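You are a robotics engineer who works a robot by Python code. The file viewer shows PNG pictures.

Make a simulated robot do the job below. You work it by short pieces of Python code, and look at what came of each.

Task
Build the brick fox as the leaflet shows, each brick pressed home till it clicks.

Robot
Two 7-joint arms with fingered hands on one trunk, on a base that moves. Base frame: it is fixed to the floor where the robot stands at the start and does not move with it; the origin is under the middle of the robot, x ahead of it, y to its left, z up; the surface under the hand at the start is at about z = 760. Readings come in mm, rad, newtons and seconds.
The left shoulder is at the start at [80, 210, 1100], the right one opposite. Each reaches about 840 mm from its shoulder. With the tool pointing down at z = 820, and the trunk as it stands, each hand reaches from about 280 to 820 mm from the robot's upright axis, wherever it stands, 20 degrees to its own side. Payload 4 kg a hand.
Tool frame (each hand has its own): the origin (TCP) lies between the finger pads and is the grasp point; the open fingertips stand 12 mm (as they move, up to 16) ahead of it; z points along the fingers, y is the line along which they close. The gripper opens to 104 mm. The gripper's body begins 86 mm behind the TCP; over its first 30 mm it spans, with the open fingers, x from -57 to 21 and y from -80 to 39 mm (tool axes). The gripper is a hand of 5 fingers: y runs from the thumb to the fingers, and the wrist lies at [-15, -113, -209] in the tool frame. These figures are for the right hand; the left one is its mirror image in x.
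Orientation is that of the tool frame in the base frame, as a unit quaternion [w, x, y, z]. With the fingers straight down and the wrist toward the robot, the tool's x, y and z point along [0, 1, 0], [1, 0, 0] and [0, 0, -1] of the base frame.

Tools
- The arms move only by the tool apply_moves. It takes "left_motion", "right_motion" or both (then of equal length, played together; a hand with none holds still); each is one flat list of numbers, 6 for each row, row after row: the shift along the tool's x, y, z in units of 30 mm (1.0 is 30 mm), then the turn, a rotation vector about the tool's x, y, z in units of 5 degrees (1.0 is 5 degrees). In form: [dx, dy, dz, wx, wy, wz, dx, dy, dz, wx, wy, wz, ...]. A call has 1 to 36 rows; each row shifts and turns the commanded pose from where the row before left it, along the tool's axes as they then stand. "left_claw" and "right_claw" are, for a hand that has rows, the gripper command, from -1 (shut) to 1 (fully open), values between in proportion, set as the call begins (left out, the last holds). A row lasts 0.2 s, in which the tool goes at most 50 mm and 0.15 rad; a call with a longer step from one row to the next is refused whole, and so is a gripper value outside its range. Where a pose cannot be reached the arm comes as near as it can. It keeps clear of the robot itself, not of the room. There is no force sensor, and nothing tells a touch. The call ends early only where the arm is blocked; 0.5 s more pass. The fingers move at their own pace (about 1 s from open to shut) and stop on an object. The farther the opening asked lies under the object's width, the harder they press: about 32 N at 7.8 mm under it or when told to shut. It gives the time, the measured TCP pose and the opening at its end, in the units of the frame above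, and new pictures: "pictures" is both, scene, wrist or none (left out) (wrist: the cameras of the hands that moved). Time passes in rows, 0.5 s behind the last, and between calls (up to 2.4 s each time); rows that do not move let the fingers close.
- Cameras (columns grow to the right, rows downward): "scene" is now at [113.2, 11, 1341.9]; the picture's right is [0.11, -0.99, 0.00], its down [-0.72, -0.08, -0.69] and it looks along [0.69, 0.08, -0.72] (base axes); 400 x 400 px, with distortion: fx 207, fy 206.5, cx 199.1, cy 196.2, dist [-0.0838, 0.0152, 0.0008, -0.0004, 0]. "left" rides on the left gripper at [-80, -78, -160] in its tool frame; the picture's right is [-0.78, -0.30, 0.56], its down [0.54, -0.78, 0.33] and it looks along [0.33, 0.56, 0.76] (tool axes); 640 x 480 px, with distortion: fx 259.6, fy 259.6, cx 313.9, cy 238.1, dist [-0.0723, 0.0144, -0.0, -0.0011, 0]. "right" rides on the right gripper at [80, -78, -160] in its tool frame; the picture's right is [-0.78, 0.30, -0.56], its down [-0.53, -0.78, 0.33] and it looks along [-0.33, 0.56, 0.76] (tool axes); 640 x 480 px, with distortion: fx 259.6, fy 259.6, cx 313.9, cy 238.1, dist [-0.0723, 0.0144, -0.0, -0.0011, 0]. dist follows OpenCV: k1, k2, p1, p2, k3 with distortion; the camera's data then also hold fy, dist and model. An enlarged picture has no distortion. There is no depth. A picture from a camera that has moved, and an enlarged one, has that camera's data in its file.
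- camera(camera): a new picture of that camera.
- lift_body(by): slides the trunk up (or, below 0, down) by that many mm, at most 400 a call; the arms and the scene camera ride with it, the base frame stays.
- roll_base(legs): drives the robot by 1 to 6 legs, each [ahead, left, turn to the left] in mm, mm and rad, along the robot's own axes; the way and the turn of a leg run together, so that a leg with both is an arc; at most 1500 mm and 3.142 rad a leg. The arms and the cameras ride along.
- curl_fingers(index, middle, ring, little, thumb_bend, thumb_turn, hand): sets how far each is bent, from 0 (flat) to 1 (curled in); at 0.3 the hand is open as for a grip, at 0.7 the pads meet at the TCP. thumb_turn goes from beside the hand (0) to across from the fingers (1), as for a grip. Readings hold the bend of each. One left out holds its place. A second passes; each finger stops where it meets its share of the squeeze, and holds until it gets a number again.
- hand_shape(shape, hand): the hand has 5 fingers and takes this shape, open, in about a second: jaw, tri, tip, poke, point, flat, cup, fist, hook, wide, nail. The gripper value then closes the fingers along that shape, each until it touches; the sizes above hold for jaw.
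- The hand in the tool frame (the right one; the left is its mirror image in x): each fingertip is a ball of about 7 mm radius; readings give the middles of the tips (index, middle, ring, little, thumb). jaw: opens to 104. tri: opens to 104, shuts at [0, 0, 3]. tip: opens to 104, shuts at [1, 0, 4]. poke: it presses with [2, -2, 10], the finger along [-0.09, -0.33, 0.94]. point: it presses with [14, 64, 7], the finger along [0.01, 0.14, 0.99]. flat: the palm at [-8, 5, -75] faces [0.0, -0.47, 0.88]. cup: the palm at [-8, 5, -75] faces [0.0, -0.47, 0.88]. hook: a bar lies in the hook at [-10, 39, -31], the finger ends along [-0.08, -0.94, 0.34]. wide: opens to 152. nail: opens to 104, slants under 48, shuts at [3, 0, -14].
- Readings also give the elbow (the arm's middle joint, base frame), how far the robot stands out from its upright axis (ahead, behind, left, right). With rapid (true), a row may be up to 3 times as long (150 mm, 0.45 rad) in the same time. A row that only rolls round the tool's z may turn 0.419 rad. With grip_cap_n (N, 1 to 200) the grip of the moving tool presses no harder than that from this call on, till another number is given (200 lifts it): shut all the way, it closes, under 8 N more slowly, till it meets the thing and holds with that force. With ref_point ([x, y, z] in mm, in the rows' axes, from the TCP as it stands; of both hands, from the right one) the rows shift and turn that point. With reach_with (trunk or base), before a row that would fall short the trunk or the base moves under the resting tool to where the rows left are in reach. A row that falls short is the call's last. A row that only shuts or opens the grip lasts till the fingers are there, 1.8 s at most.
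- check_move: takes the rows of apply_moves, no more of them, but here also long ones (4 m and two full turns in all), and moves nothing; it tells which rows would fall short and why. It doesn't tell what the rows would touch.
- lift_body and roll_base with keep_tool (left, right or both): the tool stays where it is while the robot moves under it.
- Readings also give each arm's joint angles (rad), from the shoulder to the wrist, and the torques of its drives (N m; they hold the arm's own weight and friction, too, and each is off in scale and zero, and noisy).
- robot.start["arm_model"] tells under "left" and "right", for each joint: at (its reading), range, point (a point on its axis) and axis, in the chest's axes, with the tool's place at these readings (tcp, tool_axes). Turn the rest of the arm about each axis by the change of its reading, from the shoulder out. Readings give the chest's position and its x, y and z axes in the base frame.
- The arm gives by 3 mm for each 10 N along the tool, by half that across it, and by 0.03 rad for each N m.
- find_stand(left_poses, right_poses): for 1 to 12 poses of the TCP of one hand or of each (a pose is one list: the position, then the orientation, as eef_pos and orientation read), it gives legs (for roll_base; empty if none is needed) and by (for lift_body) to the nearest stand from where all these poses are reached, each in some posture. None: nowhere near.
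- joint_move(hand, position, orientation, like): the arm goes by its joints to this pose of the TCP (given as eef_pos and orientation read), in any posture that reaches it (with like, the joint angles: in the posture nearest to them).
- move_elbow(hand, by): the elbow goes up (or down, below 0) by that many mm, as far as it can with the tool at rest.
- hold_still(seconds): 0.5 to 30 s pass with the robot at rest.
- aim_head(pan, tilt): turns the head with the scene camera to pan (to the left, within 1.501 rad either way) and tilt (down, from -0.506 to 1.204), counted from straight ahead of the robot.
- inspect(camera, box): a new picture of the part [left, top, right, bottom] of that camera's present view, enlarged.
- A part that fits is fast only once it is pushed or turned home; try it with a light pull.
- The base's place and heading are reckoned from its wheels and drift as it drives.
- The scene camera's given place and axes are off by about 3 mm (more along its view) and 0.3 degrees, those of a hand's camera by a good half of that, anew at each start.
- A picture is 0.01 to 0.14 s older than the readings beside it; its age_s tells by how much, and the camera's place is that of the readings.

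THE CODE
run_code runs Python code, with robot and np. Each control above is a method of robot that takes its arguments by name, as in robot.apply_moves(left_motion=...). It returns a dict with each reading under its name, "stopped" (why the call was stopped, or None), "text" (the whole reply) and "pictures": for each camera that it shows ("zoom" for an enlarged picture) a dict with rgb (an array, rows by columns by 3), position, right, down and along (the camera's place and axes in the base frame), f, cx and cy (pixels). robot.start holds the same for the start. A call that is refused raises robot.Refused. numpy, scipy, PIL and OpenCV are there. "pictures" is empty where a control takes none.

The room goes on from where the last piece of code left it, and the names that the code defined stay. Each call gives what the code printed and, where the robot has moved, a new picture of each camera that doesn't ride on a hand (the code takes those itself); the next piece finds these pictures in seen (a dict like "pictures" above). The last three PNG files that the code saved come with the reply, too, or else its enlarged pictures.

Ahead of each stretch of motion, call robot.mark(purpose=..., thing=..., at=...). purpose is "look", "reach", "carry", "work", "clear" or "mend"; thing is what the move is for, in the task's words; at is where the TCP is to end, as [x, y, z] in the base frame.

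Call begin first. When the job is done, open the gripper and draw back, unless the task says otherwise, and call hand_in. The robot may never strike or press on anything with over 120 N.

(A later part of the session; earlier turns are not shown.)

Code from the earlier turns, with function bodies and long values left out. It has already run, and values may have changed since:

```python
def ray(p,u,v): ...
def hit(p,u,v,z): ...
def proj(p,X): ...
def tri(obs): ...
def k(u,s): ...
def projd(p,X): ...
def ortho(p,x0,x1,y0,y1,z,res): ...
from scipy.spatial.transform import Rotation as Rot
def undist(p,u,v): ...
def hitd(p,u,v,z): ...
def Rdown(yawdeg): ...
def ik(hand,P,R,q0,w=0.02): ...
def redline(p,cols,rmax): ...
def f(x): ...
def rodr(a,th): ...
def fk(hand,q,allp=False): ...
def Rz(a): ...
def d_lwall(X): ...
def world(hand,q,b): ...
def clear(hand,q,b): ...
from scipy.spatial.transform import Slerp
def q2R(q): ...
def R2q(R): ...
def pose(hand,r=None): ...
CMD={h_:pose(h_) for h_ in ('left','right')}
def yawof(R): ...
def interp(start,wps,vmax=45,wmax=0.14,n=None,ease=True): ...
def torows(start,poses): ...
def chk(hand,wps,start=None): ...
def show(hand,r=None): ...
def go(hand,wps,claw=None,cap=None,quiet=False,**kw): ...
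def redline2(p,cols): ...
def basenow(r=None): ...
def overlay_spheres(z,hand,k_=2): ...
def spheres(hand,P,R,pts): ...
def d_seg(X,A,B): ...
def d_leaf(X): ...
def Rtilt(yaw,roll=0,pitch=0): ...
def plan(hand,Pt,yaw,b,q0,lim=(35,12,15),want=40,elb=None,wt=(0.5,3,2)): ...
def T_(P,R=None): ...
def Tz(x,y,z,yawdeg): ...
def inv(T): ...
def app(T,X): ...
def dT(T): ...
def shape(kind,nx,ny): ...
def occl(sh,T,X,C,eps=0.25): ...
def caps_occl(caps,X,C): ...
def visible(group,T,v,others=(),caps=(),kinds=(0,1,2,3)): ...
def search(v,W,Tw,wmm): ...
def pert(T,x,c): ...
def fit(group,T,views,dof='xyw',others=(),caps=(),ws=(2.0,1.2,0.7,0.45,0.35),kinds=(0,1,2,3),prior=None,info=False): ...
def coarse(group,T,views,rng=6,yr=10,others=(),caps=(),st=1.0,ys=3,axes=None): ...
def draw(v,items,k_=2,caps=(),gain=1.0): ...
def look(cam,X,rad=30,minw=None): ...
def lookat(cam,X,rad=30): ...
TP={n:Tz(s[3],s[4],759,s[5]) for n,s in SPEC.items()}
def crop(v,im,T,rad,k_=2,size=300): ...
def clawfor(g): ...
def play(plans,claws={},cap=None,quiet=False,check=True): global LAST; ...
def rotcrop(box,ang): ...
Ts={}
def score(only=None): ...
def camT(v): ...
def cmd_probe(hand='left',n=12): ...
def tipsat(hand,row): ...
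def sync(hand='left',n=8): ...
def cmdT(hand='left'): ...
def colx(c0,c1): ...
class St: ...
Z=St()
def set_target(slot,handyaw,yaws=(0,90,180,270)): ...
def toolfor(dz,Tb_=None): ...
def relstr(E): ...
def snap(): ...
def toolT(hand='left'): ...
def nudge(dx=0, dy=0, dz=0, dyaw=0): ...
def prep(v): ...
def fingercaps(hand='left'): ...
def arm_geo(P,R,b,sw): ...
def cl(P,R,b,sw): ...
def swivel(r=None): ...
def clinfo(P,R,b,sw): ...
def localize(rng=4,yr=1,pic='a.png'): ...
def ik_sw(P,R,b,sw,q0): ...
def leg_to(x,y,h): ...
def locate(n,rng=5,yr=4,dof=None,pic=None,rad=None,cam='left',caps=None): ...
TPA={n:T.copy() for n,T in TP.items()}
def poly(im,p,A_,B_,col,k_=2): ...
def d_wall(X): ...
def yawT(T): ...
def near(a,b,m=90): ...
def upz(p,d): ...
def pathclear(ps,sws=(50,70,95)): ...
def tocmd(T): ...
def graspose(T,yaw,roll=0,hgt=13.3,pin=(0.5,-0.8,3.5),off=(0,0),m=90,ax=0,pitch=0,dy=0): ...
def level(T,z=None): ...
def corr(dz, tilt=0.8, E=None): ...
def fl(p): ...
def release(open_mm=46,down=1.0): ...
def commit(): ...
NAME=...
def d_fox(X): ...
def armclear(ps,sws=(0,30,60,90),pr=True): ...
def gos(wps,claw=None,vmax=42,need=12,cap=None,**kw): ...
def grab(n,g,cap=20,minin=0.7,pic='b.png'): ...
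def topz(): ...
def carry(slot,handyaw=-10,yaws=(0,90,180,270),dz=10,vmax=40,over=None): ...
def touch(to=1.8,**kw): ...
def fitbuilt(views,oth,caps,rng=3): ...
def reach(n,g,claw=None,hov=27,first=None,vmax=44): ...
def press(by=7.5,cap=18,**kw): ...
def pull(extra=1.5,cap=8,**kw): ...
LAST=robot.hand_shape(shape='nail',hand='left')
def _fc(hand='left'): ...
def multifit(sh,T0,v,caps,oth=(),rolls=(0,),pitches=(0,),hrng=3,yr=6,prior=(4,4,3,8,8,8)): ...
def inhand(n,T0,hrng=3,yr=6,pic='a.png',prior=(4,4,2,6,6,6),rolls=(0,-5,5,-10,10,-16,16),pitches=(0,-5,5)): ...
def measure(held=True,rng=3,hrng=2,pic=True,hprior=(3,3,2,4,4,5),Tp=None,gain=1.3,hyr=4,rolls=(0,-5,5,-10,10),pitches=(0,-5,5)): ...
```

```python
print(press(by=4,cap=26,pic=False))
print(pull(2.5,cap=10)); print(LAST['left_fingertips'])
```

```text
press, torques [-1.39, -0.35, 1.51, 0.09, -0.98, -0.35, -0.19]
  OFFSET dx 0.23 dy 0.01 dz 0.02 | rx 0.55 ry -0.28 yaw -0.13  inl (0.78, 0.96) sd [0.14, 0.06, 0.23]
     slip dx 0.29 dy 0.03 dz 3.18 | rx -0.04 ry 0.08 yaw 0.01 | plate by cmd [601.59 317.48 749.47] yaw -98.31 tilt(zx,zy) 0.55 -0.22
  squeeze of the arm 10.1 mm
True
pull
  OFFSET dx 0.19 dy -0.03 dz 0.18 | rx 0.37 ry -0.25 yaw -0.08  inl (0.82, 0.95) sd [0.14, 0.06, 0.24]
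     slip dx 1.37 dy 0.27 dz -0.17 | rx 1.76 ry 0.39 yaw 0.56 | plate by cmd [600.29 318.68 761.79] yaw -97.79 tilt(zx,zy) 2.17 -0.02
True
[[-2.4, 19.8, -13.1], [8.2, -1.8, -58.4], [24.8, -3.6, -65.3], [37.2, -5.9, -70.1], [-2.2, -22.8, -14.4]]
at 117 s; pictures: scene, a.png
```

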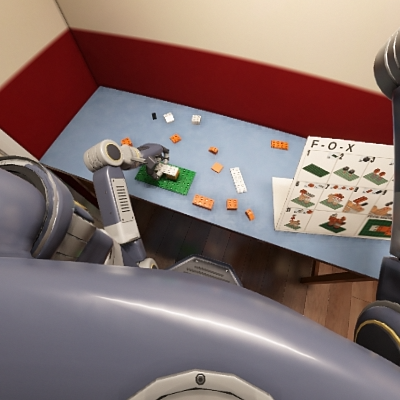

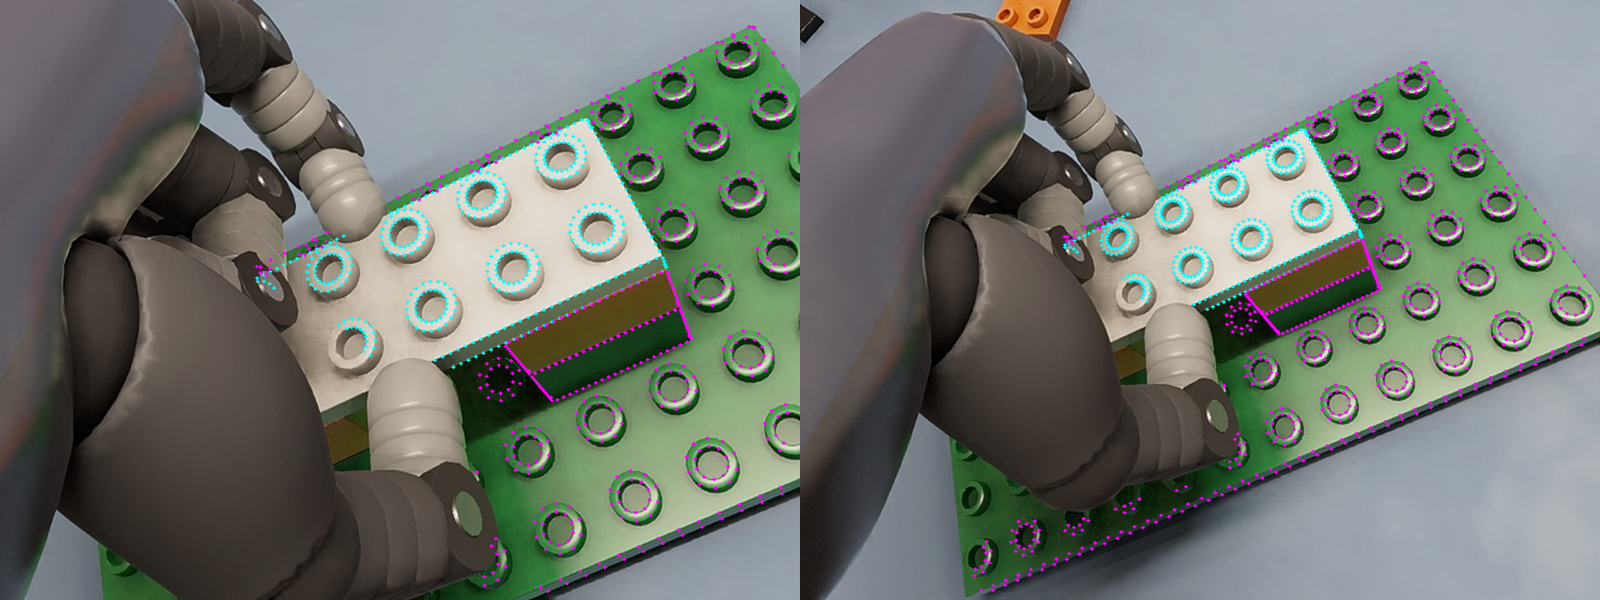

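```python
release(46,2.6); commit()
P0,R0_=CMD['left']; go('left',[(P0+[0,-2,22],R0_),(P0+[-12,-30,48],Rtilt(-9,-5))],vmax=28,quiet=True)
TP['O24']=level(T_([-0.5,0.5,0])@TP['O24'],759.6); g=graspose(TP['O24'],-9,hgt=12.5,m=180,ax=90,pin=(0.5,-1.2,3.5))
robot.mark(purpose='reach',thing=NAME['O24'],at=fl(g[0]))
LAST=robot.hand_shape(shape='tri',hand='left')
gos([(g[0]+[14,28,58],Rtilt(-9,-1)),upz(g,27)],claw=clawfor(48)); snap()
TP['O24']=locate('O24',rng=4,dof='xyzw')
for n in ('OA','S2','WP2','T22'): TP[n]=level(TPA[n] if n!='WP2' else Ts['WP2'],759.6)
for n in ('OA','S2','WP2','T22'): TP[n]=locate(n,rng=7)
g=graspose(tocmd(TP['O24']),-9,hgt=12.5,m=180,ax=90,pin=(0.5,-1.2,3.5)); grab('O24',g,cap=10)
carry('body',yaws=(0,180)); measure(hrng=3)
```

```text
clear fox/leaflet/wall/left wall [135. 198. 309. 158.]
left t 123.2 P [529.  168.1 802. ] yaw -8.8 P-cmd [ 0.5 -0.2 -0.6] rot err [-0.24  0.1  -0.21] gap 46.2 stopped None 
   q [0.557, -0.476, -0.887, 2.196, -0.442, -1.216, 0.105] elbow [144.2, 265.3, 911.0] chest z 1169.6
O24 [528.02 169.86 759.56] yaw 81.21 tilt(zx,zy) 0.00 0.00 inl 0.99 n 398 moved [ 0.6  0.9 -0. ]
OA [538.80 77.71 759.60] yaw 9.67 tilt(zx,zy) 0.00 0.00 inl 0.99 n 323 moved [-2.2  3.7  0. ]
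S2 [516.22 16.45 759.60] yaw -137.86 tilt(zx,zy) 0.00 0.00 inl 0.78 n 159 moved [-1.3  0.6  0. ]
WP2 [636.67 69.31 759.60] yaw 24.67 tilt(zx,zy) 0.00 0.00 inl 0.86 n 734 moved [-0.4  0.8  0. ]
T22 [671.31 147.95 759.60] yaw -23.80 tilt(zx,zy) 0.00 0.00 inl 0.99 n 138 moved [-0.1  0.5  0. ]
left t 125.5 P [528.1 171.1 775.2] yaw -8.8 P-cmd [ 0.6  1.  -1.2] rot err [-0.31  0.19 -0.13] gap 28.5 stopped None 
   q [0.525, -0.52, -0.798, 2.138, -0.417, -1.101, 0.086] elbow [131.2, 265.1, 916.6] chest z 1169.6
  held [526.71 169.45 760.77] yaw 81.35 tilt(zx,zy) 0.10 0.28 inl 0.98 in tool [ 0.08 -1.82 16.03] tips [[-8.2, 20.3, 3.4], [8.2, 20.2, 4.3], [0.0, -22.8, 3.5]]
  clear fox/leaflet/wall/left wall [126. 198. 295. 152.]
left t 127.5 P [604.9 335.6 836.9] yaw -7.7 P-cmd [0.6 1.3 0.1] rot err [-0.16 -0.11  0.14] gap 26.8 stopped None 
   q [0.888, -0.028, -0.553, 2.159, 0.216, -1.529, -0.321] elbow [258.9, 305.2, 872.4] chest z 1169.6
  OFFSET dx -0.88 dy -2.42 dz 9.82 | rx -0.55 ry -0.14 yaw 0.26  inl (0.84, 1.0) sd [0.17, 0.11, 0.24]
     slip dx 0.32 dy 0.29 dz -0.20 | rx 0.61 ry -0.45 yaw 0.31 | plate by cmd [602.36 318.46 759.41] yaw -97.75 tilt(zx,zy) -0.02 -0.59
at 127 s; pictures: scene, b.png, a.png
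```

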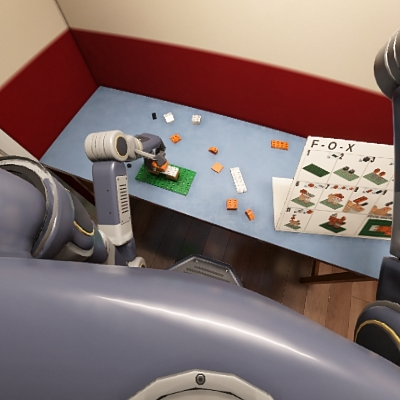

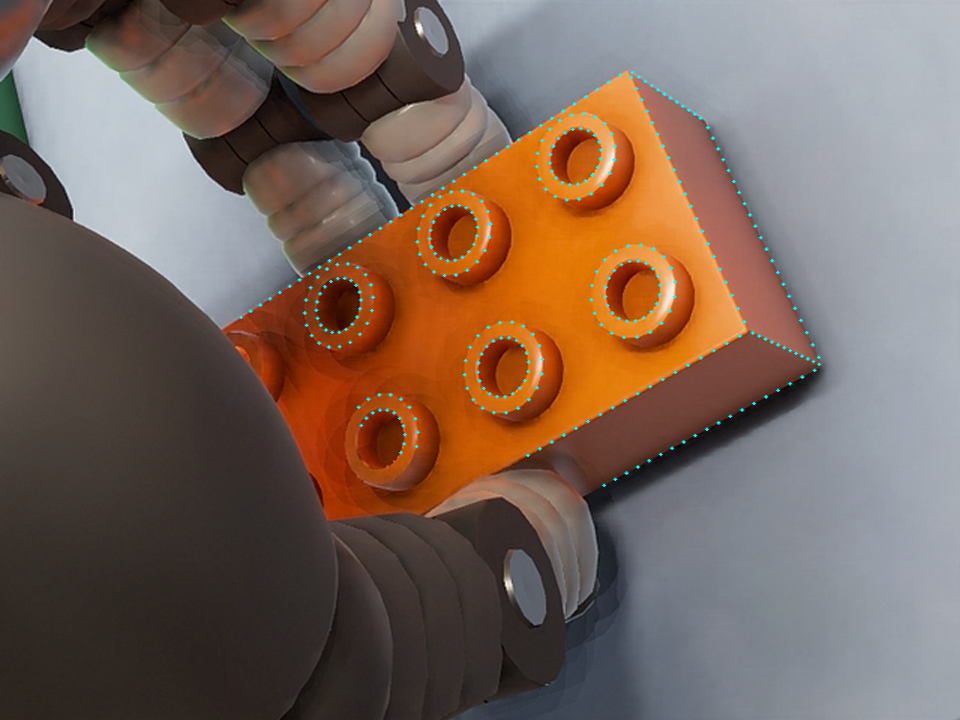

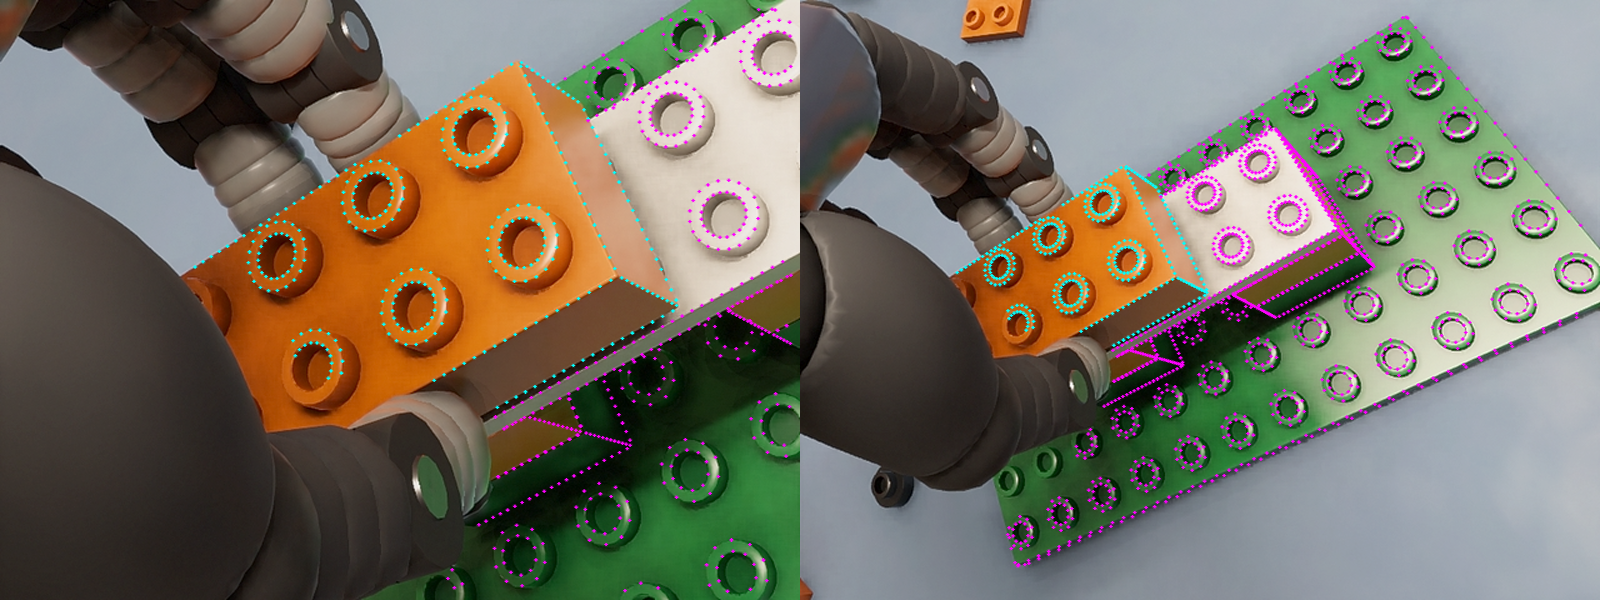

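```python
assert touch(pic=False)
print(press(by=14,cap=32)); print(LAST['left_fingertips'])
```

```text
touch, torques [-0.22, 2.35, 2.05, 3.88, 0.12, 0.39, 0.08]
  OFFSET dx -0.11 dy 0.01 dz 3.32 | rx 0.12 ry 0.02 yaw 0.12  inl (0.86, 1.0) sd [0.17, 0.11, 0.24]
     slip dx 0.02 dy -0.01 dz 0.41 | rx -0.11 ry 0.09 yaw -0.20 | plate by cmd [602.13 318.20 758.36] yaw -98.06 tilt(zx,zy) 0.12 -0.46
press, torques [-1.21, -1.07, 1.27, -1.17, -0.3, -0.79, -0.08]
  OFFSET dx -0.13 dy 0.12 dz -0.29 | rx 0.01 ry 0.06 yaw 0.00  inl (0.86, 0.99) sd [0.19, 0.11, 0.24]
     slip dx -0.52 dy -0.07 dz 1.78 | rx 0.56 ry 0.21 yaw 0.03 | plate by cmd [601.64 317.45 749.81] yaw -97.91 tilt(zx,zy) 0.60 -0.28
  squeeze of the arm 9.6 mm
True
[[-9.0, 18.2, 3.9], [6.7, 19.0, 3.0], [24.4, -3.6, -65.2], [37.2, -6.5, -69.5], [-0.2, -21.8, 1.8]]
at 130 s; pictures: scene, a.png
```

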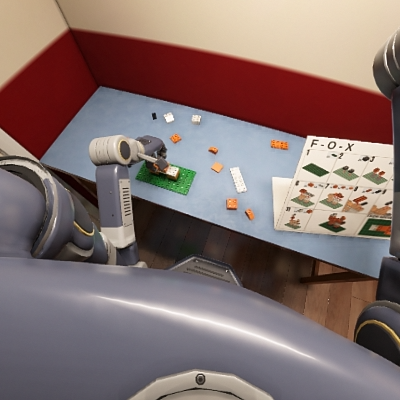

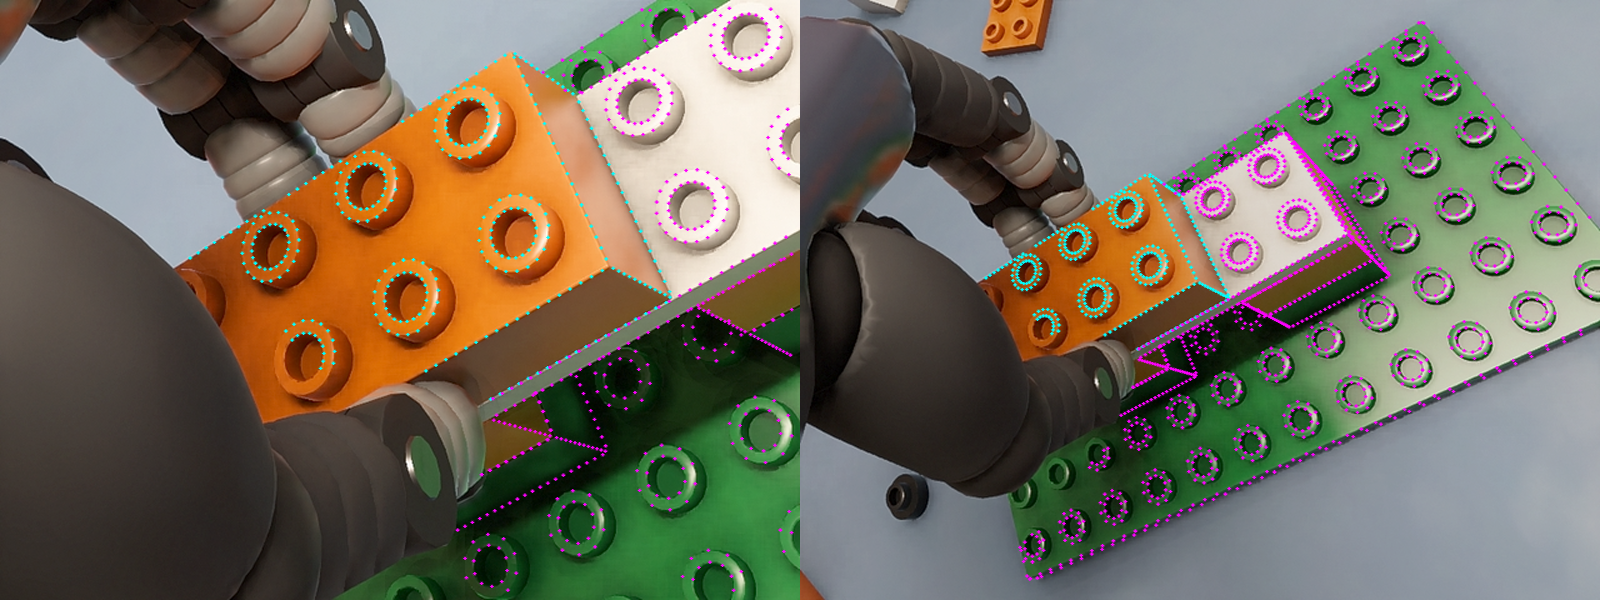

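```python
assert pull(1.5,cap=10,pic=False); release(48,1.5); commit()
TP['W22']=level(T_([-1,1,0])@TP['W22'],759.6); PIN=(0.3,-1.4,3.5)
g=graspose(TP['W22'],0,hgt=12.5,pin=PIN); reach('W22',g)
TP['W22']=locate('W22',rng=5,dof='xyzw')
g=graspose(tocmd(TP['W22']),0,hgt=12.5,pin=PIN); grab('W22',g,cap=10)
def carry(slot,handyaw=-10,yaws=(0,90,180,270),dz=10,vmax=40,over=None,side=(0,0),lift=30,need=12):
    set_target(slot,handyaw,yaws); Tb_=level(Z.Tb0,759.6); h=toolfor(dz,Tb_@T_([side[0],side[1],0])); P0,R0_=CMD['left']
    robot.mark(purpose='carry',thing=NAME[Z.n]+' to its place on the fox',at=fl(toolfor(0,Tb_)[0]))
    under=P0[2]-app(cmdT(),Z.H[:3,3])[2]; zc=max((topz() if over is None else over)+max(under,12 if LAST['left_shape']!='nail' else -4)+14,h[0][2]+12,P0[2]+38)
    sl=Slerp([0,1],Rot.from_matrix([R0_,h[1]])); d=h[0]-P0; d[2]=0; L=np.linalg.norm(d); e=d/L
    wp=[(P0+e*2+[0,0,lift],sl(0.03).as_matrix())]
    far=min(0.6,95/L); p=h[0]-d*far; p[2]=zc+4; wp.append((p,sl(1-far*0.7).as_matrix()))
    p=h[0]-e*5; p[2]=zc; wp+=[(p,h[1]),h]
    gos(wp,vmax=vmax,need=need)
carry('chest',side=(3,0)); measure(hrng=3)
```

```text
pull
  OFFSET dx -0.06 dy -0.04 dz -0.10 | rx -0.11 ry 0.07 yaw 0.03  inl (0.84, 0.99) sd [0.2, 0.11, 0.26]
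     slip dx 0.36 dy 0.32 dz -1.45 | rx -0.48 ry -0.22 yaw 0.22 | plate by cmd [602.13 318.01 759.22] yaw -97.72 tilt(zx,zy) -0.03 -0.41
  clear fox/leaflet/wall/left wall [ 79. 249.  20. 150.]
left t 135.0 P [873.4 268.8 801.8] yaw 1.5 P-cmd [ 1.   0.3 -0.8] rot err [-0.25  0.24 -0.12] gap 47.8 stopped None 
   q [0.328, 0.803, -0.618, 1.042, 0.223, -1.115, 0.36] elbow [478.3, 376.7, 947.7] chest z 1170.3
W22 [871.12 266.64 759.54] yaw 1.49 tilt(zx,zy) 0.00 0.00 inl 0.98 n 299 moved [ 0.1 -2.2 -0.1]
left t 137.3 P [870.3 266.8 775.5] yaw 1.5 P-cmd [-0.1  0.8 -0.8] rot err [-0.33  0.16  0.  ] gap 24.7 stopped None 
   q [0.332, 0.773, -0.649, 1.002, 0.216, -1.044, 0.38] elbow [472.9, 376.4, 943.3] chest z 1169.9
  held [868.32 264.51 758.85] yaw -0.58 tilt(zx,zy) -0.13 -0.40 inl 0.95 in tool [ 0.37 -3.49 16.19] tips [[-9.6, 18.0, 5.4], [9.0, 19.0, 3.8], [-0.5, -24.1, 2.9]]
  clear fox/leaflet/wall/left wall [ 76. 230.  23. 159.]
left t 140.0 P [599.6 283.9 836.7] yaw -5.6 P-cmd [-1.4  1.  -0.3] rot err [-0.31  0.2  -0.01] gap 24.7 stopped None 
   q [0.775, -0.075, -0.668, 2.192, 0.047, -1.497, -0.106] elbow [246.1, 302.4, 868.9] chest z 1167.8
  OFFSET dx 2.89 dy -0.57 dz 10.39 | rx -0.38 ry -1.43 yaw -1.19  inl (0.88, 1.0) sd [0.24, 0.15, 0.35]
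     slip dx 0.21 dy -0.18 dz 0.29 | rx -0.72 ry 0.35 yaw -1.28 | plate by cmd [603.06 318.36 759.94] yaw -97.81 tilt(zx,zy) -0.13 -0.69
at 140 s; pictures: scene, b.png, a.png
```

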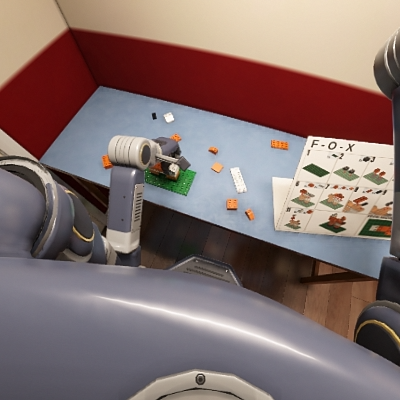

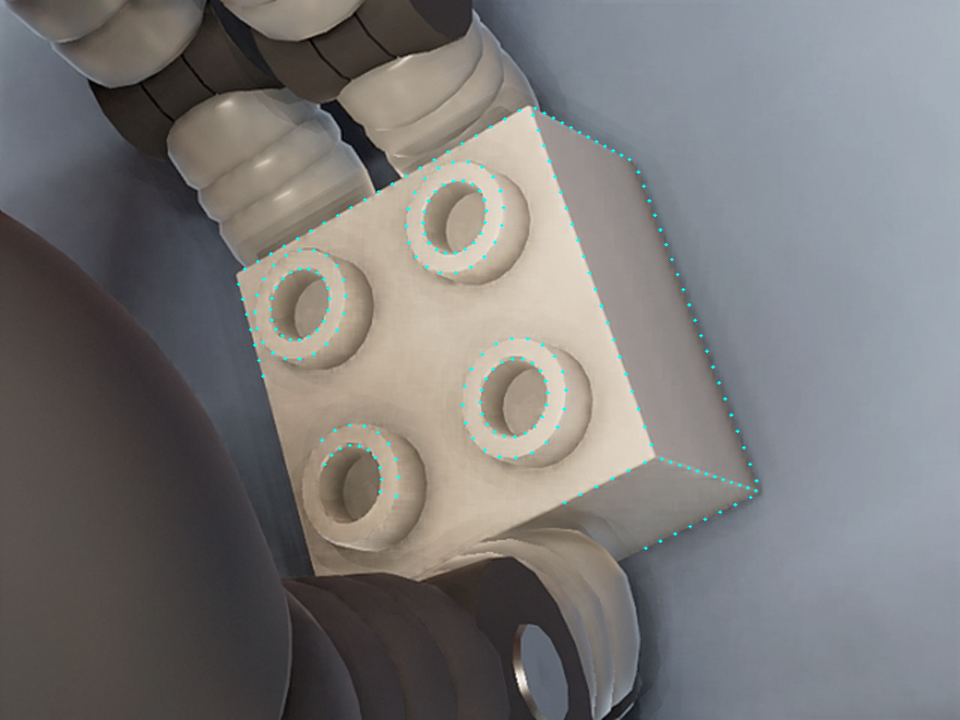

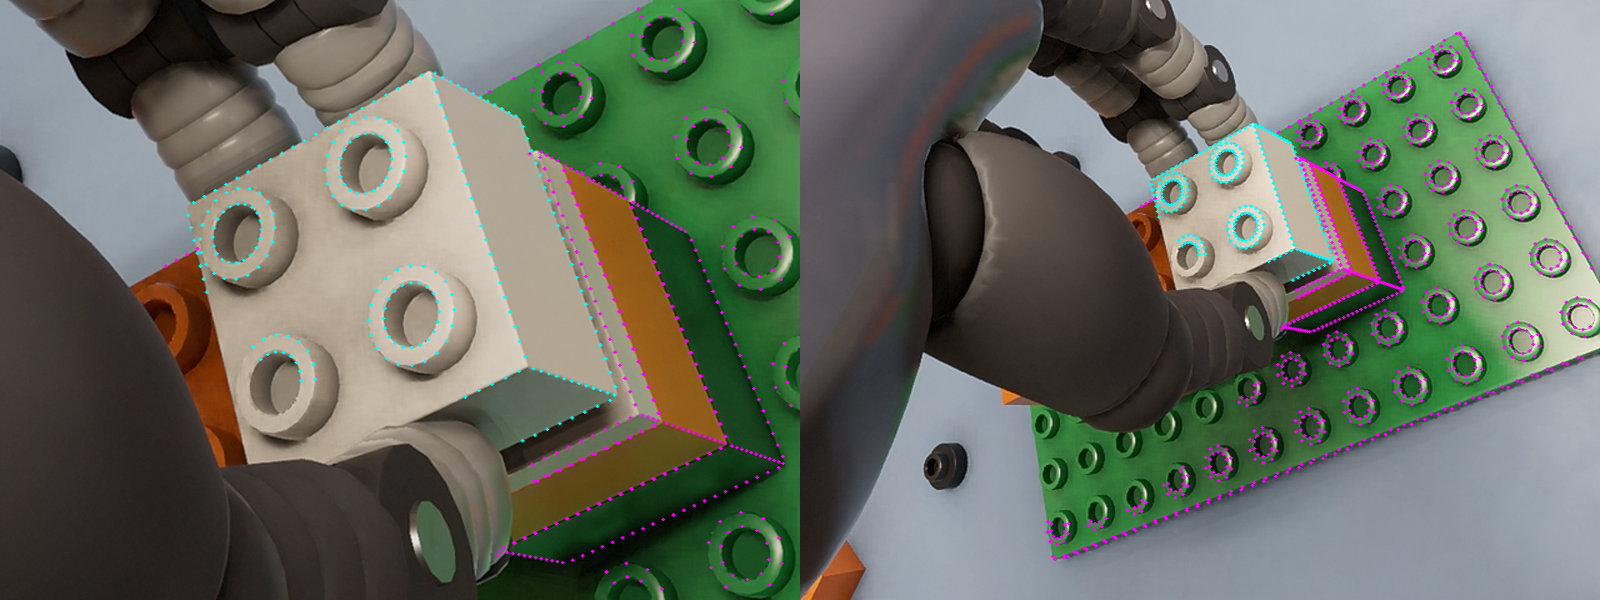

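```python
assert touch(pic=False); assert press(by=10,cap=24,pic=False); assert pull(2.0,cap=10)
```

```text
touch, torques [-1.1, 1.99, 1.58, 4.6, 0.05, 0.55, 0.13]
  OFFSET dx -0.03 dy -0.12 dz 3.64 | rx 0.01 ry 0.31 yaw 0.40  inl (0.87, 1.0) sd [0.24, 0.17, 0.34]
     slip dx -0.02 dy -0.29 dz 0.33 | rx 0.18 ry -0.03 yaw 0.54 | plate by cmd [602.90 317.58 758.15] yaw -97.66 tilt(zx,zy) -0.01 -0.29
press, torques [-1.06, -0.29, 1.51, 0.34, -0.04, -0.49, 0.04]
  OFFSET dx -0.15 dy 0.10 dz -0.14 | rx 0.20 ry 0.18 yaw 0.08  inl (0.88, 1.0) sd [0.26, 0.18, 0.35]
     slip dx -0.35 dy -0.08 dz 0.74 | rx -0.27 ry 0.18 yaw -0.39 | plate by cmd [602.00 317.34 752.59] yaw -97.73 tilt(zx,zy) 0.38 -0.21
  squeeze of the arm 7.3 mm
pull
  OFFSET dx -0.12 dy -0.01 dz 0.05 | rx 0.17 ry 0.28 yaw -0.09  inl (0.83, 0.99) sd [0.26, 0.18, 0.36]
     slip dx 0.17 dy -0.11 dz -0.93 | rx -0.05 ry -0.06 yaw 1.74 | plate by cmd [601.27 317.22 760.75] yaw -95.82 tilt(zx,zy) 0.30 -0.05
at 143 s; pictures: scene, a.png
```

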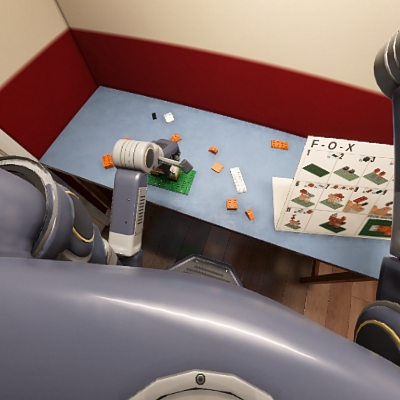

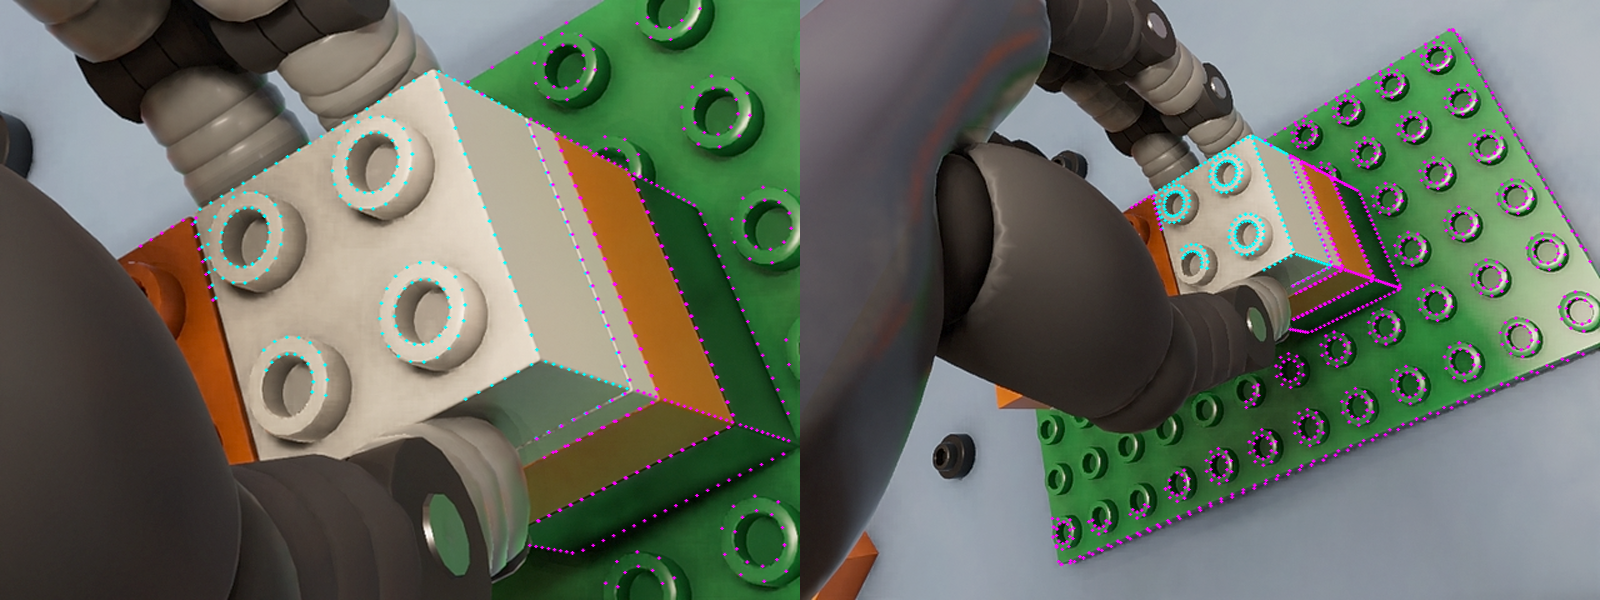

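```python
release(48,1.8); commit()
TP['O23']=level(T_([-0.5,1,0])@TP['O23'],759.6)
g=graspose(TP['O23'],-57,hgt=12.5,pin=PIN,m=180,ax=90,off=(-7,0)); reach('O23',g)
TP['O23']=locate('O23',rng=5,dof='xyzw')
for n in ('E2',): TP[n]=level(TP[n],759.6); TP[n]=locate(n,rng=5)
g=graspose(tocmd(TP['O23']),-57,hgt=12.5,pin=PIN,m=180,ax=90,off=(-7,0)); grab('O23',g,cap=10)
carry('rump',yaws=(0,180)); measure(hrng=3)
```

```text
clear fox/leaflet/wall/left wall [124. 266. 291. 110.]
left t 147.4 P [609.4 537.2 802.1] yaw -57.5 P-cmd [ 2.   1.  -0.5] rot err [-0.22 -0.06 -0.09] gap 47.5 stopped None 
   q [1.225, 0.59, -0.412, 1.309, 0.913, -1.881, -1.515] elbow [340.8, 457.4, 907.9] chest z 1169.8
O23 [616.89 539.64 759.68] yaw 32.45 tilt(zx,zy) 0.00 0.00 inl 0.98 n 330 moved [ 4.1 -1.6  0.1]
E2 [619.54 459.61 759.60] yaw 0.00 tilt(zx,zy) 0.00 0.00 inl 0.98 n 96 moved [ 3.4 -0.4  0. ]
left t 150.4 P [611.6 534.7 776.5] yaw -57.5 P-cmd [ 0.9  0.9 -0. ] rot err [-0.11 -0.03 -0.04] gap 27.1 stopped None 
   q [1.216, 0.562, -0.421, 1.26, 0.89, -1.82, -1.56] elbow [340.9, 452.4, 906.7] chest z 1169.8
  held [617.09 540.62 760.85] yaw 29.16 tilt(zx,zy) -0.93 -0.53 inl 0.96 in tool [ 7.74 -3.   15.34] tips [[-9.4, 17.5, 4.3], [9.2, 18.9, 3.4], [0.0, -24.9, 2.7]]
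  clear fox/leaflet/wall/left wall [125. 323. 293. 115.]
left t 153.5 P [608.7 351.4 856.6] yaw -2.6 P-cmd [0.7 1.9 1.1] rot err [-0.19  0.07 -0.18] gap 24.9 stopped None 
   q [0.897, 0.045, -0.548, 2.18, 0.216, -1.595, -0.208] elbow [275.6, 322.5, 872.2] chest z 1170.4
  OFFSET dx 0.71 dy 0.58 dz 10.12 | rx 0.36 ry -1.23 yaw 0.98  inl (0.78, 1.0) sd [0.25, 0.17, 0.37]
     slip dx -0.57 dy -0.57 dz -0.31 | rx -0.41 ry 0.64 yaw 1.31 | plate by cmd [601.64 318.15 758.77] yaw -95.49 tilt(zx,zy) -0.10 -0.58
at 153 s; pictures: scene, b.png, a.png
```

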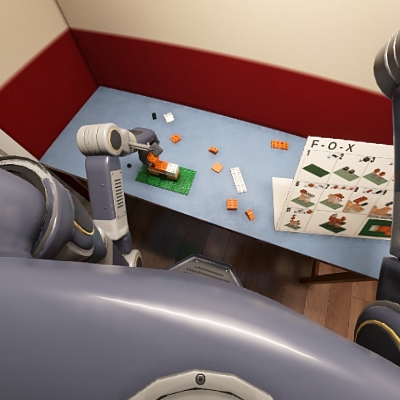

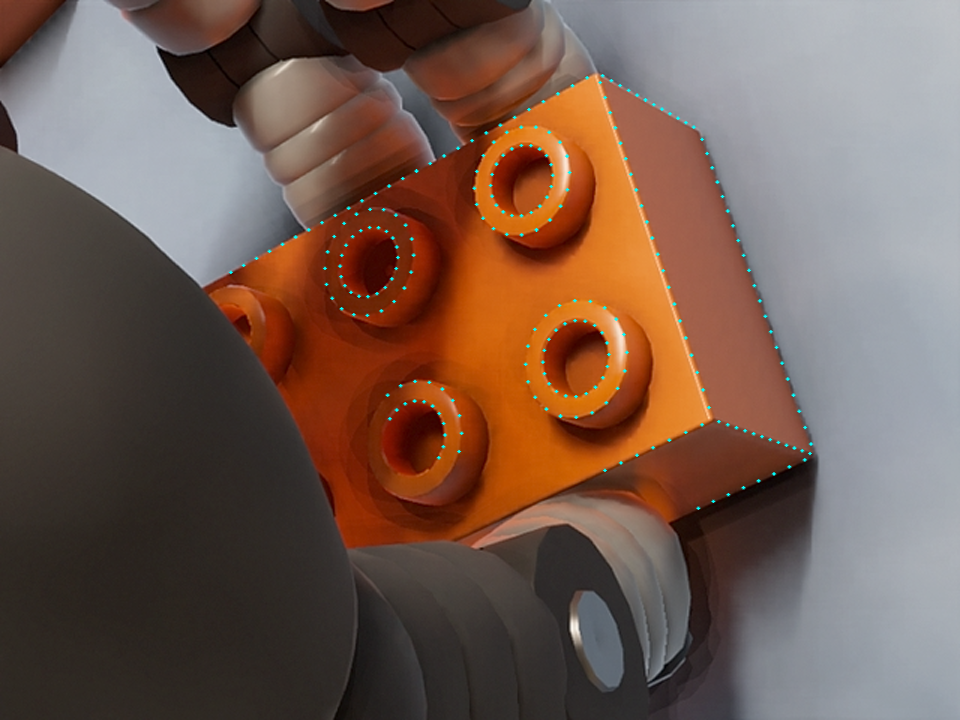

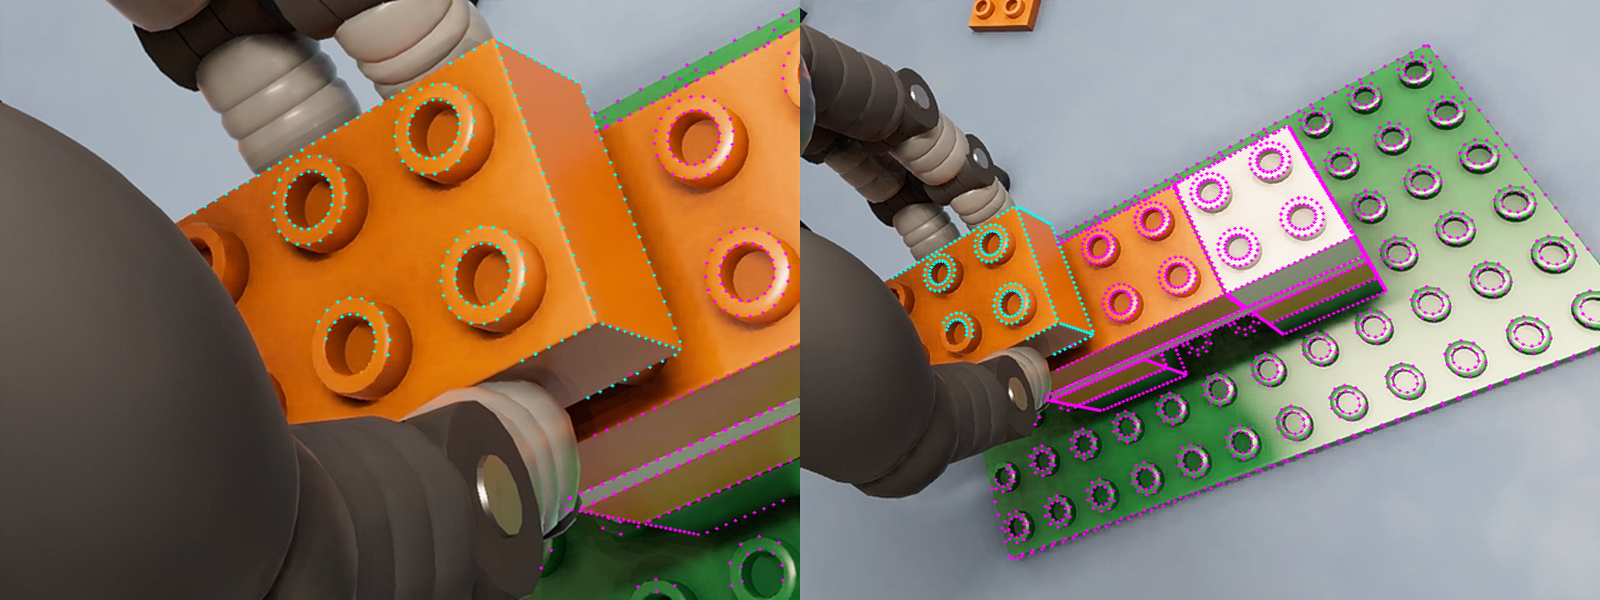

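```python
assert touch(pic=False); assert press(by=10,cap=24,pic=False); assert pull(1.5,cap=10)
```

```text
touch, torques [-1.29, 3.43, 1.44, 4.19, 0.25, 0.37, 0.19]
  OFFSET dx -0.25 dy 0.05 dz 3.01 | rx -0.00 ry 0.07 yaw 0.01  inl (0.81, 1.0) sd [0.25, 0.17, 0.37]
     slip dx 0.15 dy 0.01 dz 0.39 | rx 0.08 ry -0.32 yaw -0.09 | plate by cmd [601.48 317.99 757.94] yaw -95.59 tilt(zx,zy) -0.10 -0.59
press, torques [-1.0, 0.83, 1.68, 0.53, -0.24, -0.32, 0.04]
  OFFSET dx -0.15 dy -0.11 dz -0.13 | rx -0.40 ry 0.10 yaw 0.11  inl (0.83, 1.0) sd [0.27, 0.17, 0.38]
     slip dx 0.63 dy 0.27 dz 1.06 | rx 0.72 ry 0.14 yaw 0.19 | plate by cmd [601.09 318.51 752.27] yaw -95.50 tilt(zx,zy) 0.24 -0.45
  squeeze of the arm 6.5 mm
pull
  OFFSET dx -0.13 dy -0.16 dz -0.05 | rx -0.41 ry 0.16 yaw 0.13  inl (0.8, 1.0) sd [0.27, 0.17, 0.39]
     slip dx -0.62 dy 0.07 dz -1.07 | rx -0.33 ry -0.24 yaw -0.07 | plate by cmd [601.38 318.11 758.98] yaw -95.59 tilt(zx,zy) -0.13 -0.59
at 156 s; pictures: scene, a.png
```

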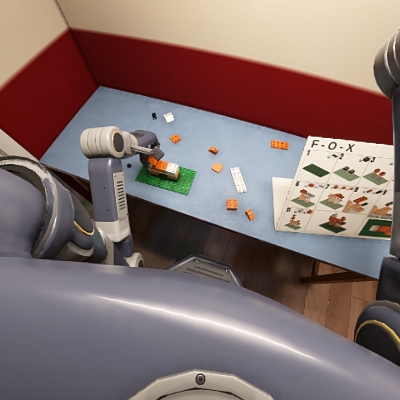

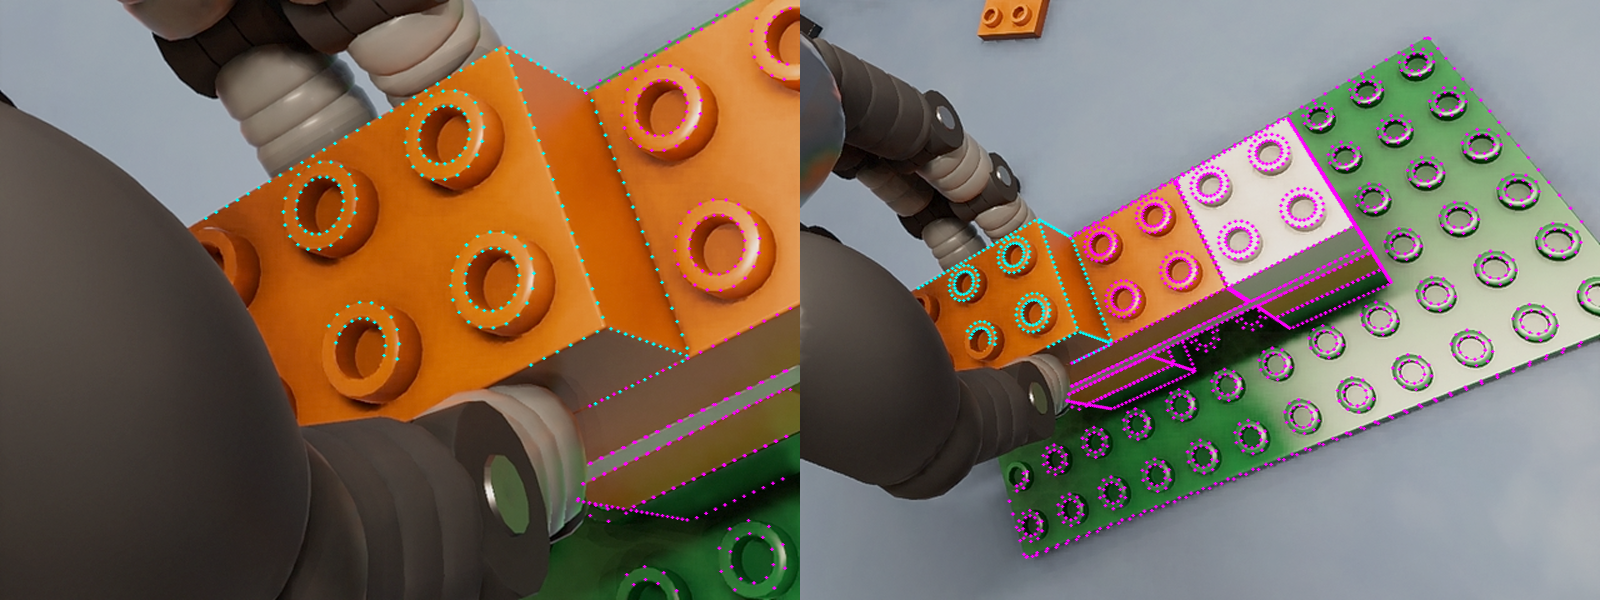

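```python
release(48,1.2); commit()
g=graspose(TP['WP2'],-65,hgt=7.0,pin=PIN,m=180,ax=90,off=(14,0),pitch=-1.2); reach('WP2',g,hov=24,claw=clawfor(46))
TP['WP2']=locate('WP2',rng=5,dof='xyzw',rad=55); Tw=tocmd(TP['WP2']); print('by cmd',dT(Tw),LAST['left_joint torques'])
g=graspose(Tw,-65,hgt=7.0,pin=PIN,m=180,ax=90,off=(14,0),pitch=-1.2)
play({'left':[upz(g,12),upz(g,3),g]}); print(LAST['left_joint torques'],LAST['left_fingertips'])
snap(); T=locate('WP2',rng=3,dof='xyzw',pic='a.png',rad=50); print('by cmd',dT(tocmd(T)),'in tool',(inv(Z.tT)@T)[:3,3])
```

```text
clear fox/leaflet/wall/left wall [ 90. 127. 200. 146.]
left t 160.7 P [650.1  74.3 794.9] yaw -65.3 P-cmd [0.4 0.5 0.8] rot err [0.13 0.06 0.04] gap 45.3 stopped None 
   q [0.358, 0.452, -0.859, 1.592, 0.66, -1.285, -0.48] elbow [398.5, 364.8, 893.6] chest z 1168.5
WP2 [637.52 67.59 759.03] yaw 24.52 tilt(zx,zy) 0.00 0.00 inl 0.93 n 632 moved [ 0.9 -1.7 -0.6]
by cmd [637.08 68.97 759.38] yaw 24.57 tilt(zx,zy) -0.39 -0.05 [-0.51, 7.89, 3.53, 6.16, 0.43, 0.82, 0.15]
left t 161.8 P [650.2  73.1 773.3] yaw -65.2 P-cmd [ 0.2 -0.4  3.3] rot err [0.02 0.03 0.25] gap 45.4 stopped None 
   q [0.387, 0.428, -0.899, 1.548, 0.658, -1.22, -0.511] elbow [387.8, 363.7, 888.1] chest z 1168.2
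[-1.23, 7.61, 3.13, 4.87, 0.37, 0.52, 0.21] [[-7.1, 29.5, 4.1], [6.9, 30.0, 4.1], [25.1, -7.4, -55.0], [36.0, -7.7, -61.8], [0.6, -31.0, 2.5]]
WP2 [636.86 67.05 760.11] yaw 24.48 tilt(zx,zy) 0.00 0.00 inl 0.92 n 591 moved [-0.7 -0.5  1.1]
by cmd [636.95 68.50 757.42] yaw 24.30 tilt(zx,zy) -0.19 -0.03 in tool [-13.96755026  -1.20382579  12.55654859]
at 162 s; pictures: scene, a.png
```

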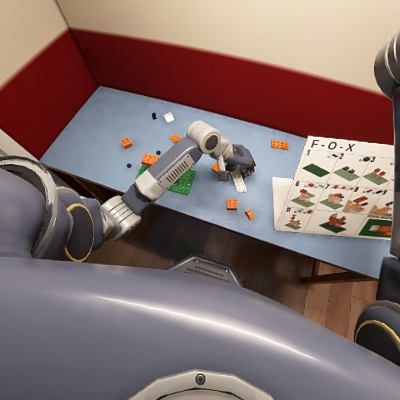

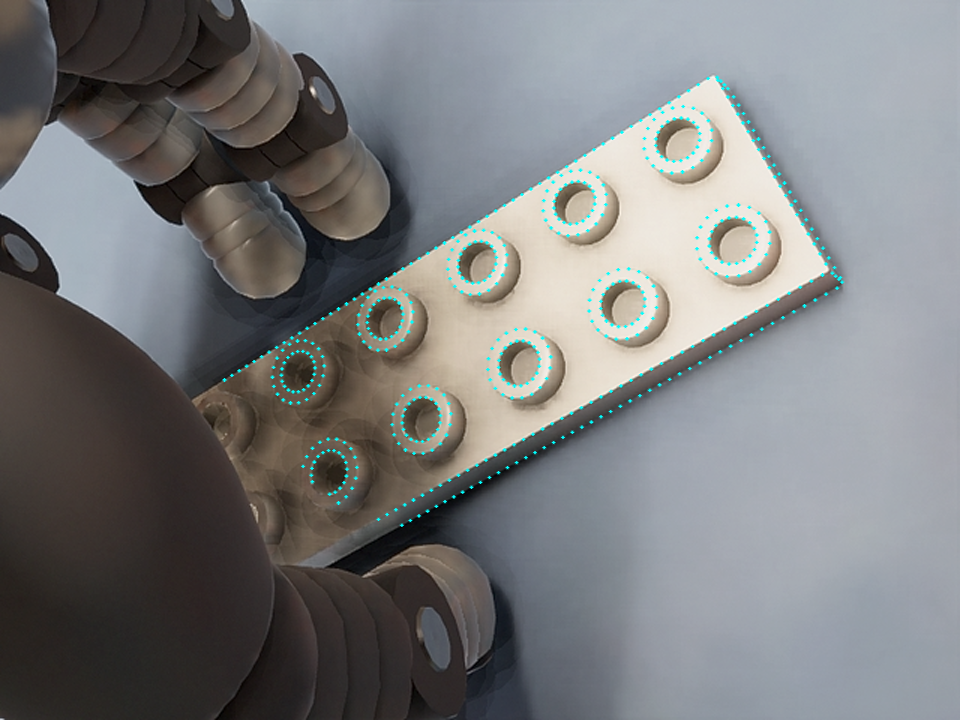

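```python
T0=tocmd(T); g2=upz(g,1.2)
play({'left':[g2,g2]},{'left':-1},cap=10)
inhand('WP2',T_([0,0,1.2])@T0,pic='a.png')
robot.mark(purpose='carry',thing='white 2x6 plate to its place on the fox',at=[600,300,842])
play({'left':[upz(g2,6),upz(g2,13)]})
inhand('WP2',cmdT()@Z.H,pic='b.png')
```

```text
left t 162.7 P [649.9  73.6 773.7] yaw -65.2 P-cmd [-0.1  0.1  2.5] rot err [0.13 0.06 0.25] gap 26.9 stopped None 
   q [0.387, 0.429, -0.899, 1.55, 0.658, -1.223, -0.51] elbow [387.8, 363.7, 888.1] chest z 1168.6
  held [635.76 68.59 760.03] yaw 26.65 tilt(zx,zy) -0.59 -0.06 inl 0.93 in tool [-14.25  -2.58  12.94] tips [[-7.5, 20.5, 4.2], [7.9, 18.5, 3.6], [0.0, -24.6, 3.6]]
left t 163.6 P [650.1  74.1 786.5] yaw -65.2 P-cmd [0.1 0.6 2.3] rot err [0.02 0.03 0.25] gap 14.6 stopped None 
   q [0.38, 0.447, -0.892, 1.574, 0.663, -1.253, -0.487] elbow [391.8, 366.0, 891.8] chest z 1168.6
  held [634.28 72.68 772.69] yaw 25.36 tilt(zx,zy) -7.91 -9.28 inl 0.53 in tool [-14.65  -7.13  13.32] tips [[-8.4, 12.3, 3.4], [7.6, 12.3, 3.3], [0.0, -11.5, 2.3]]
at 164 s; pictures: scene, a.png, b.png
```

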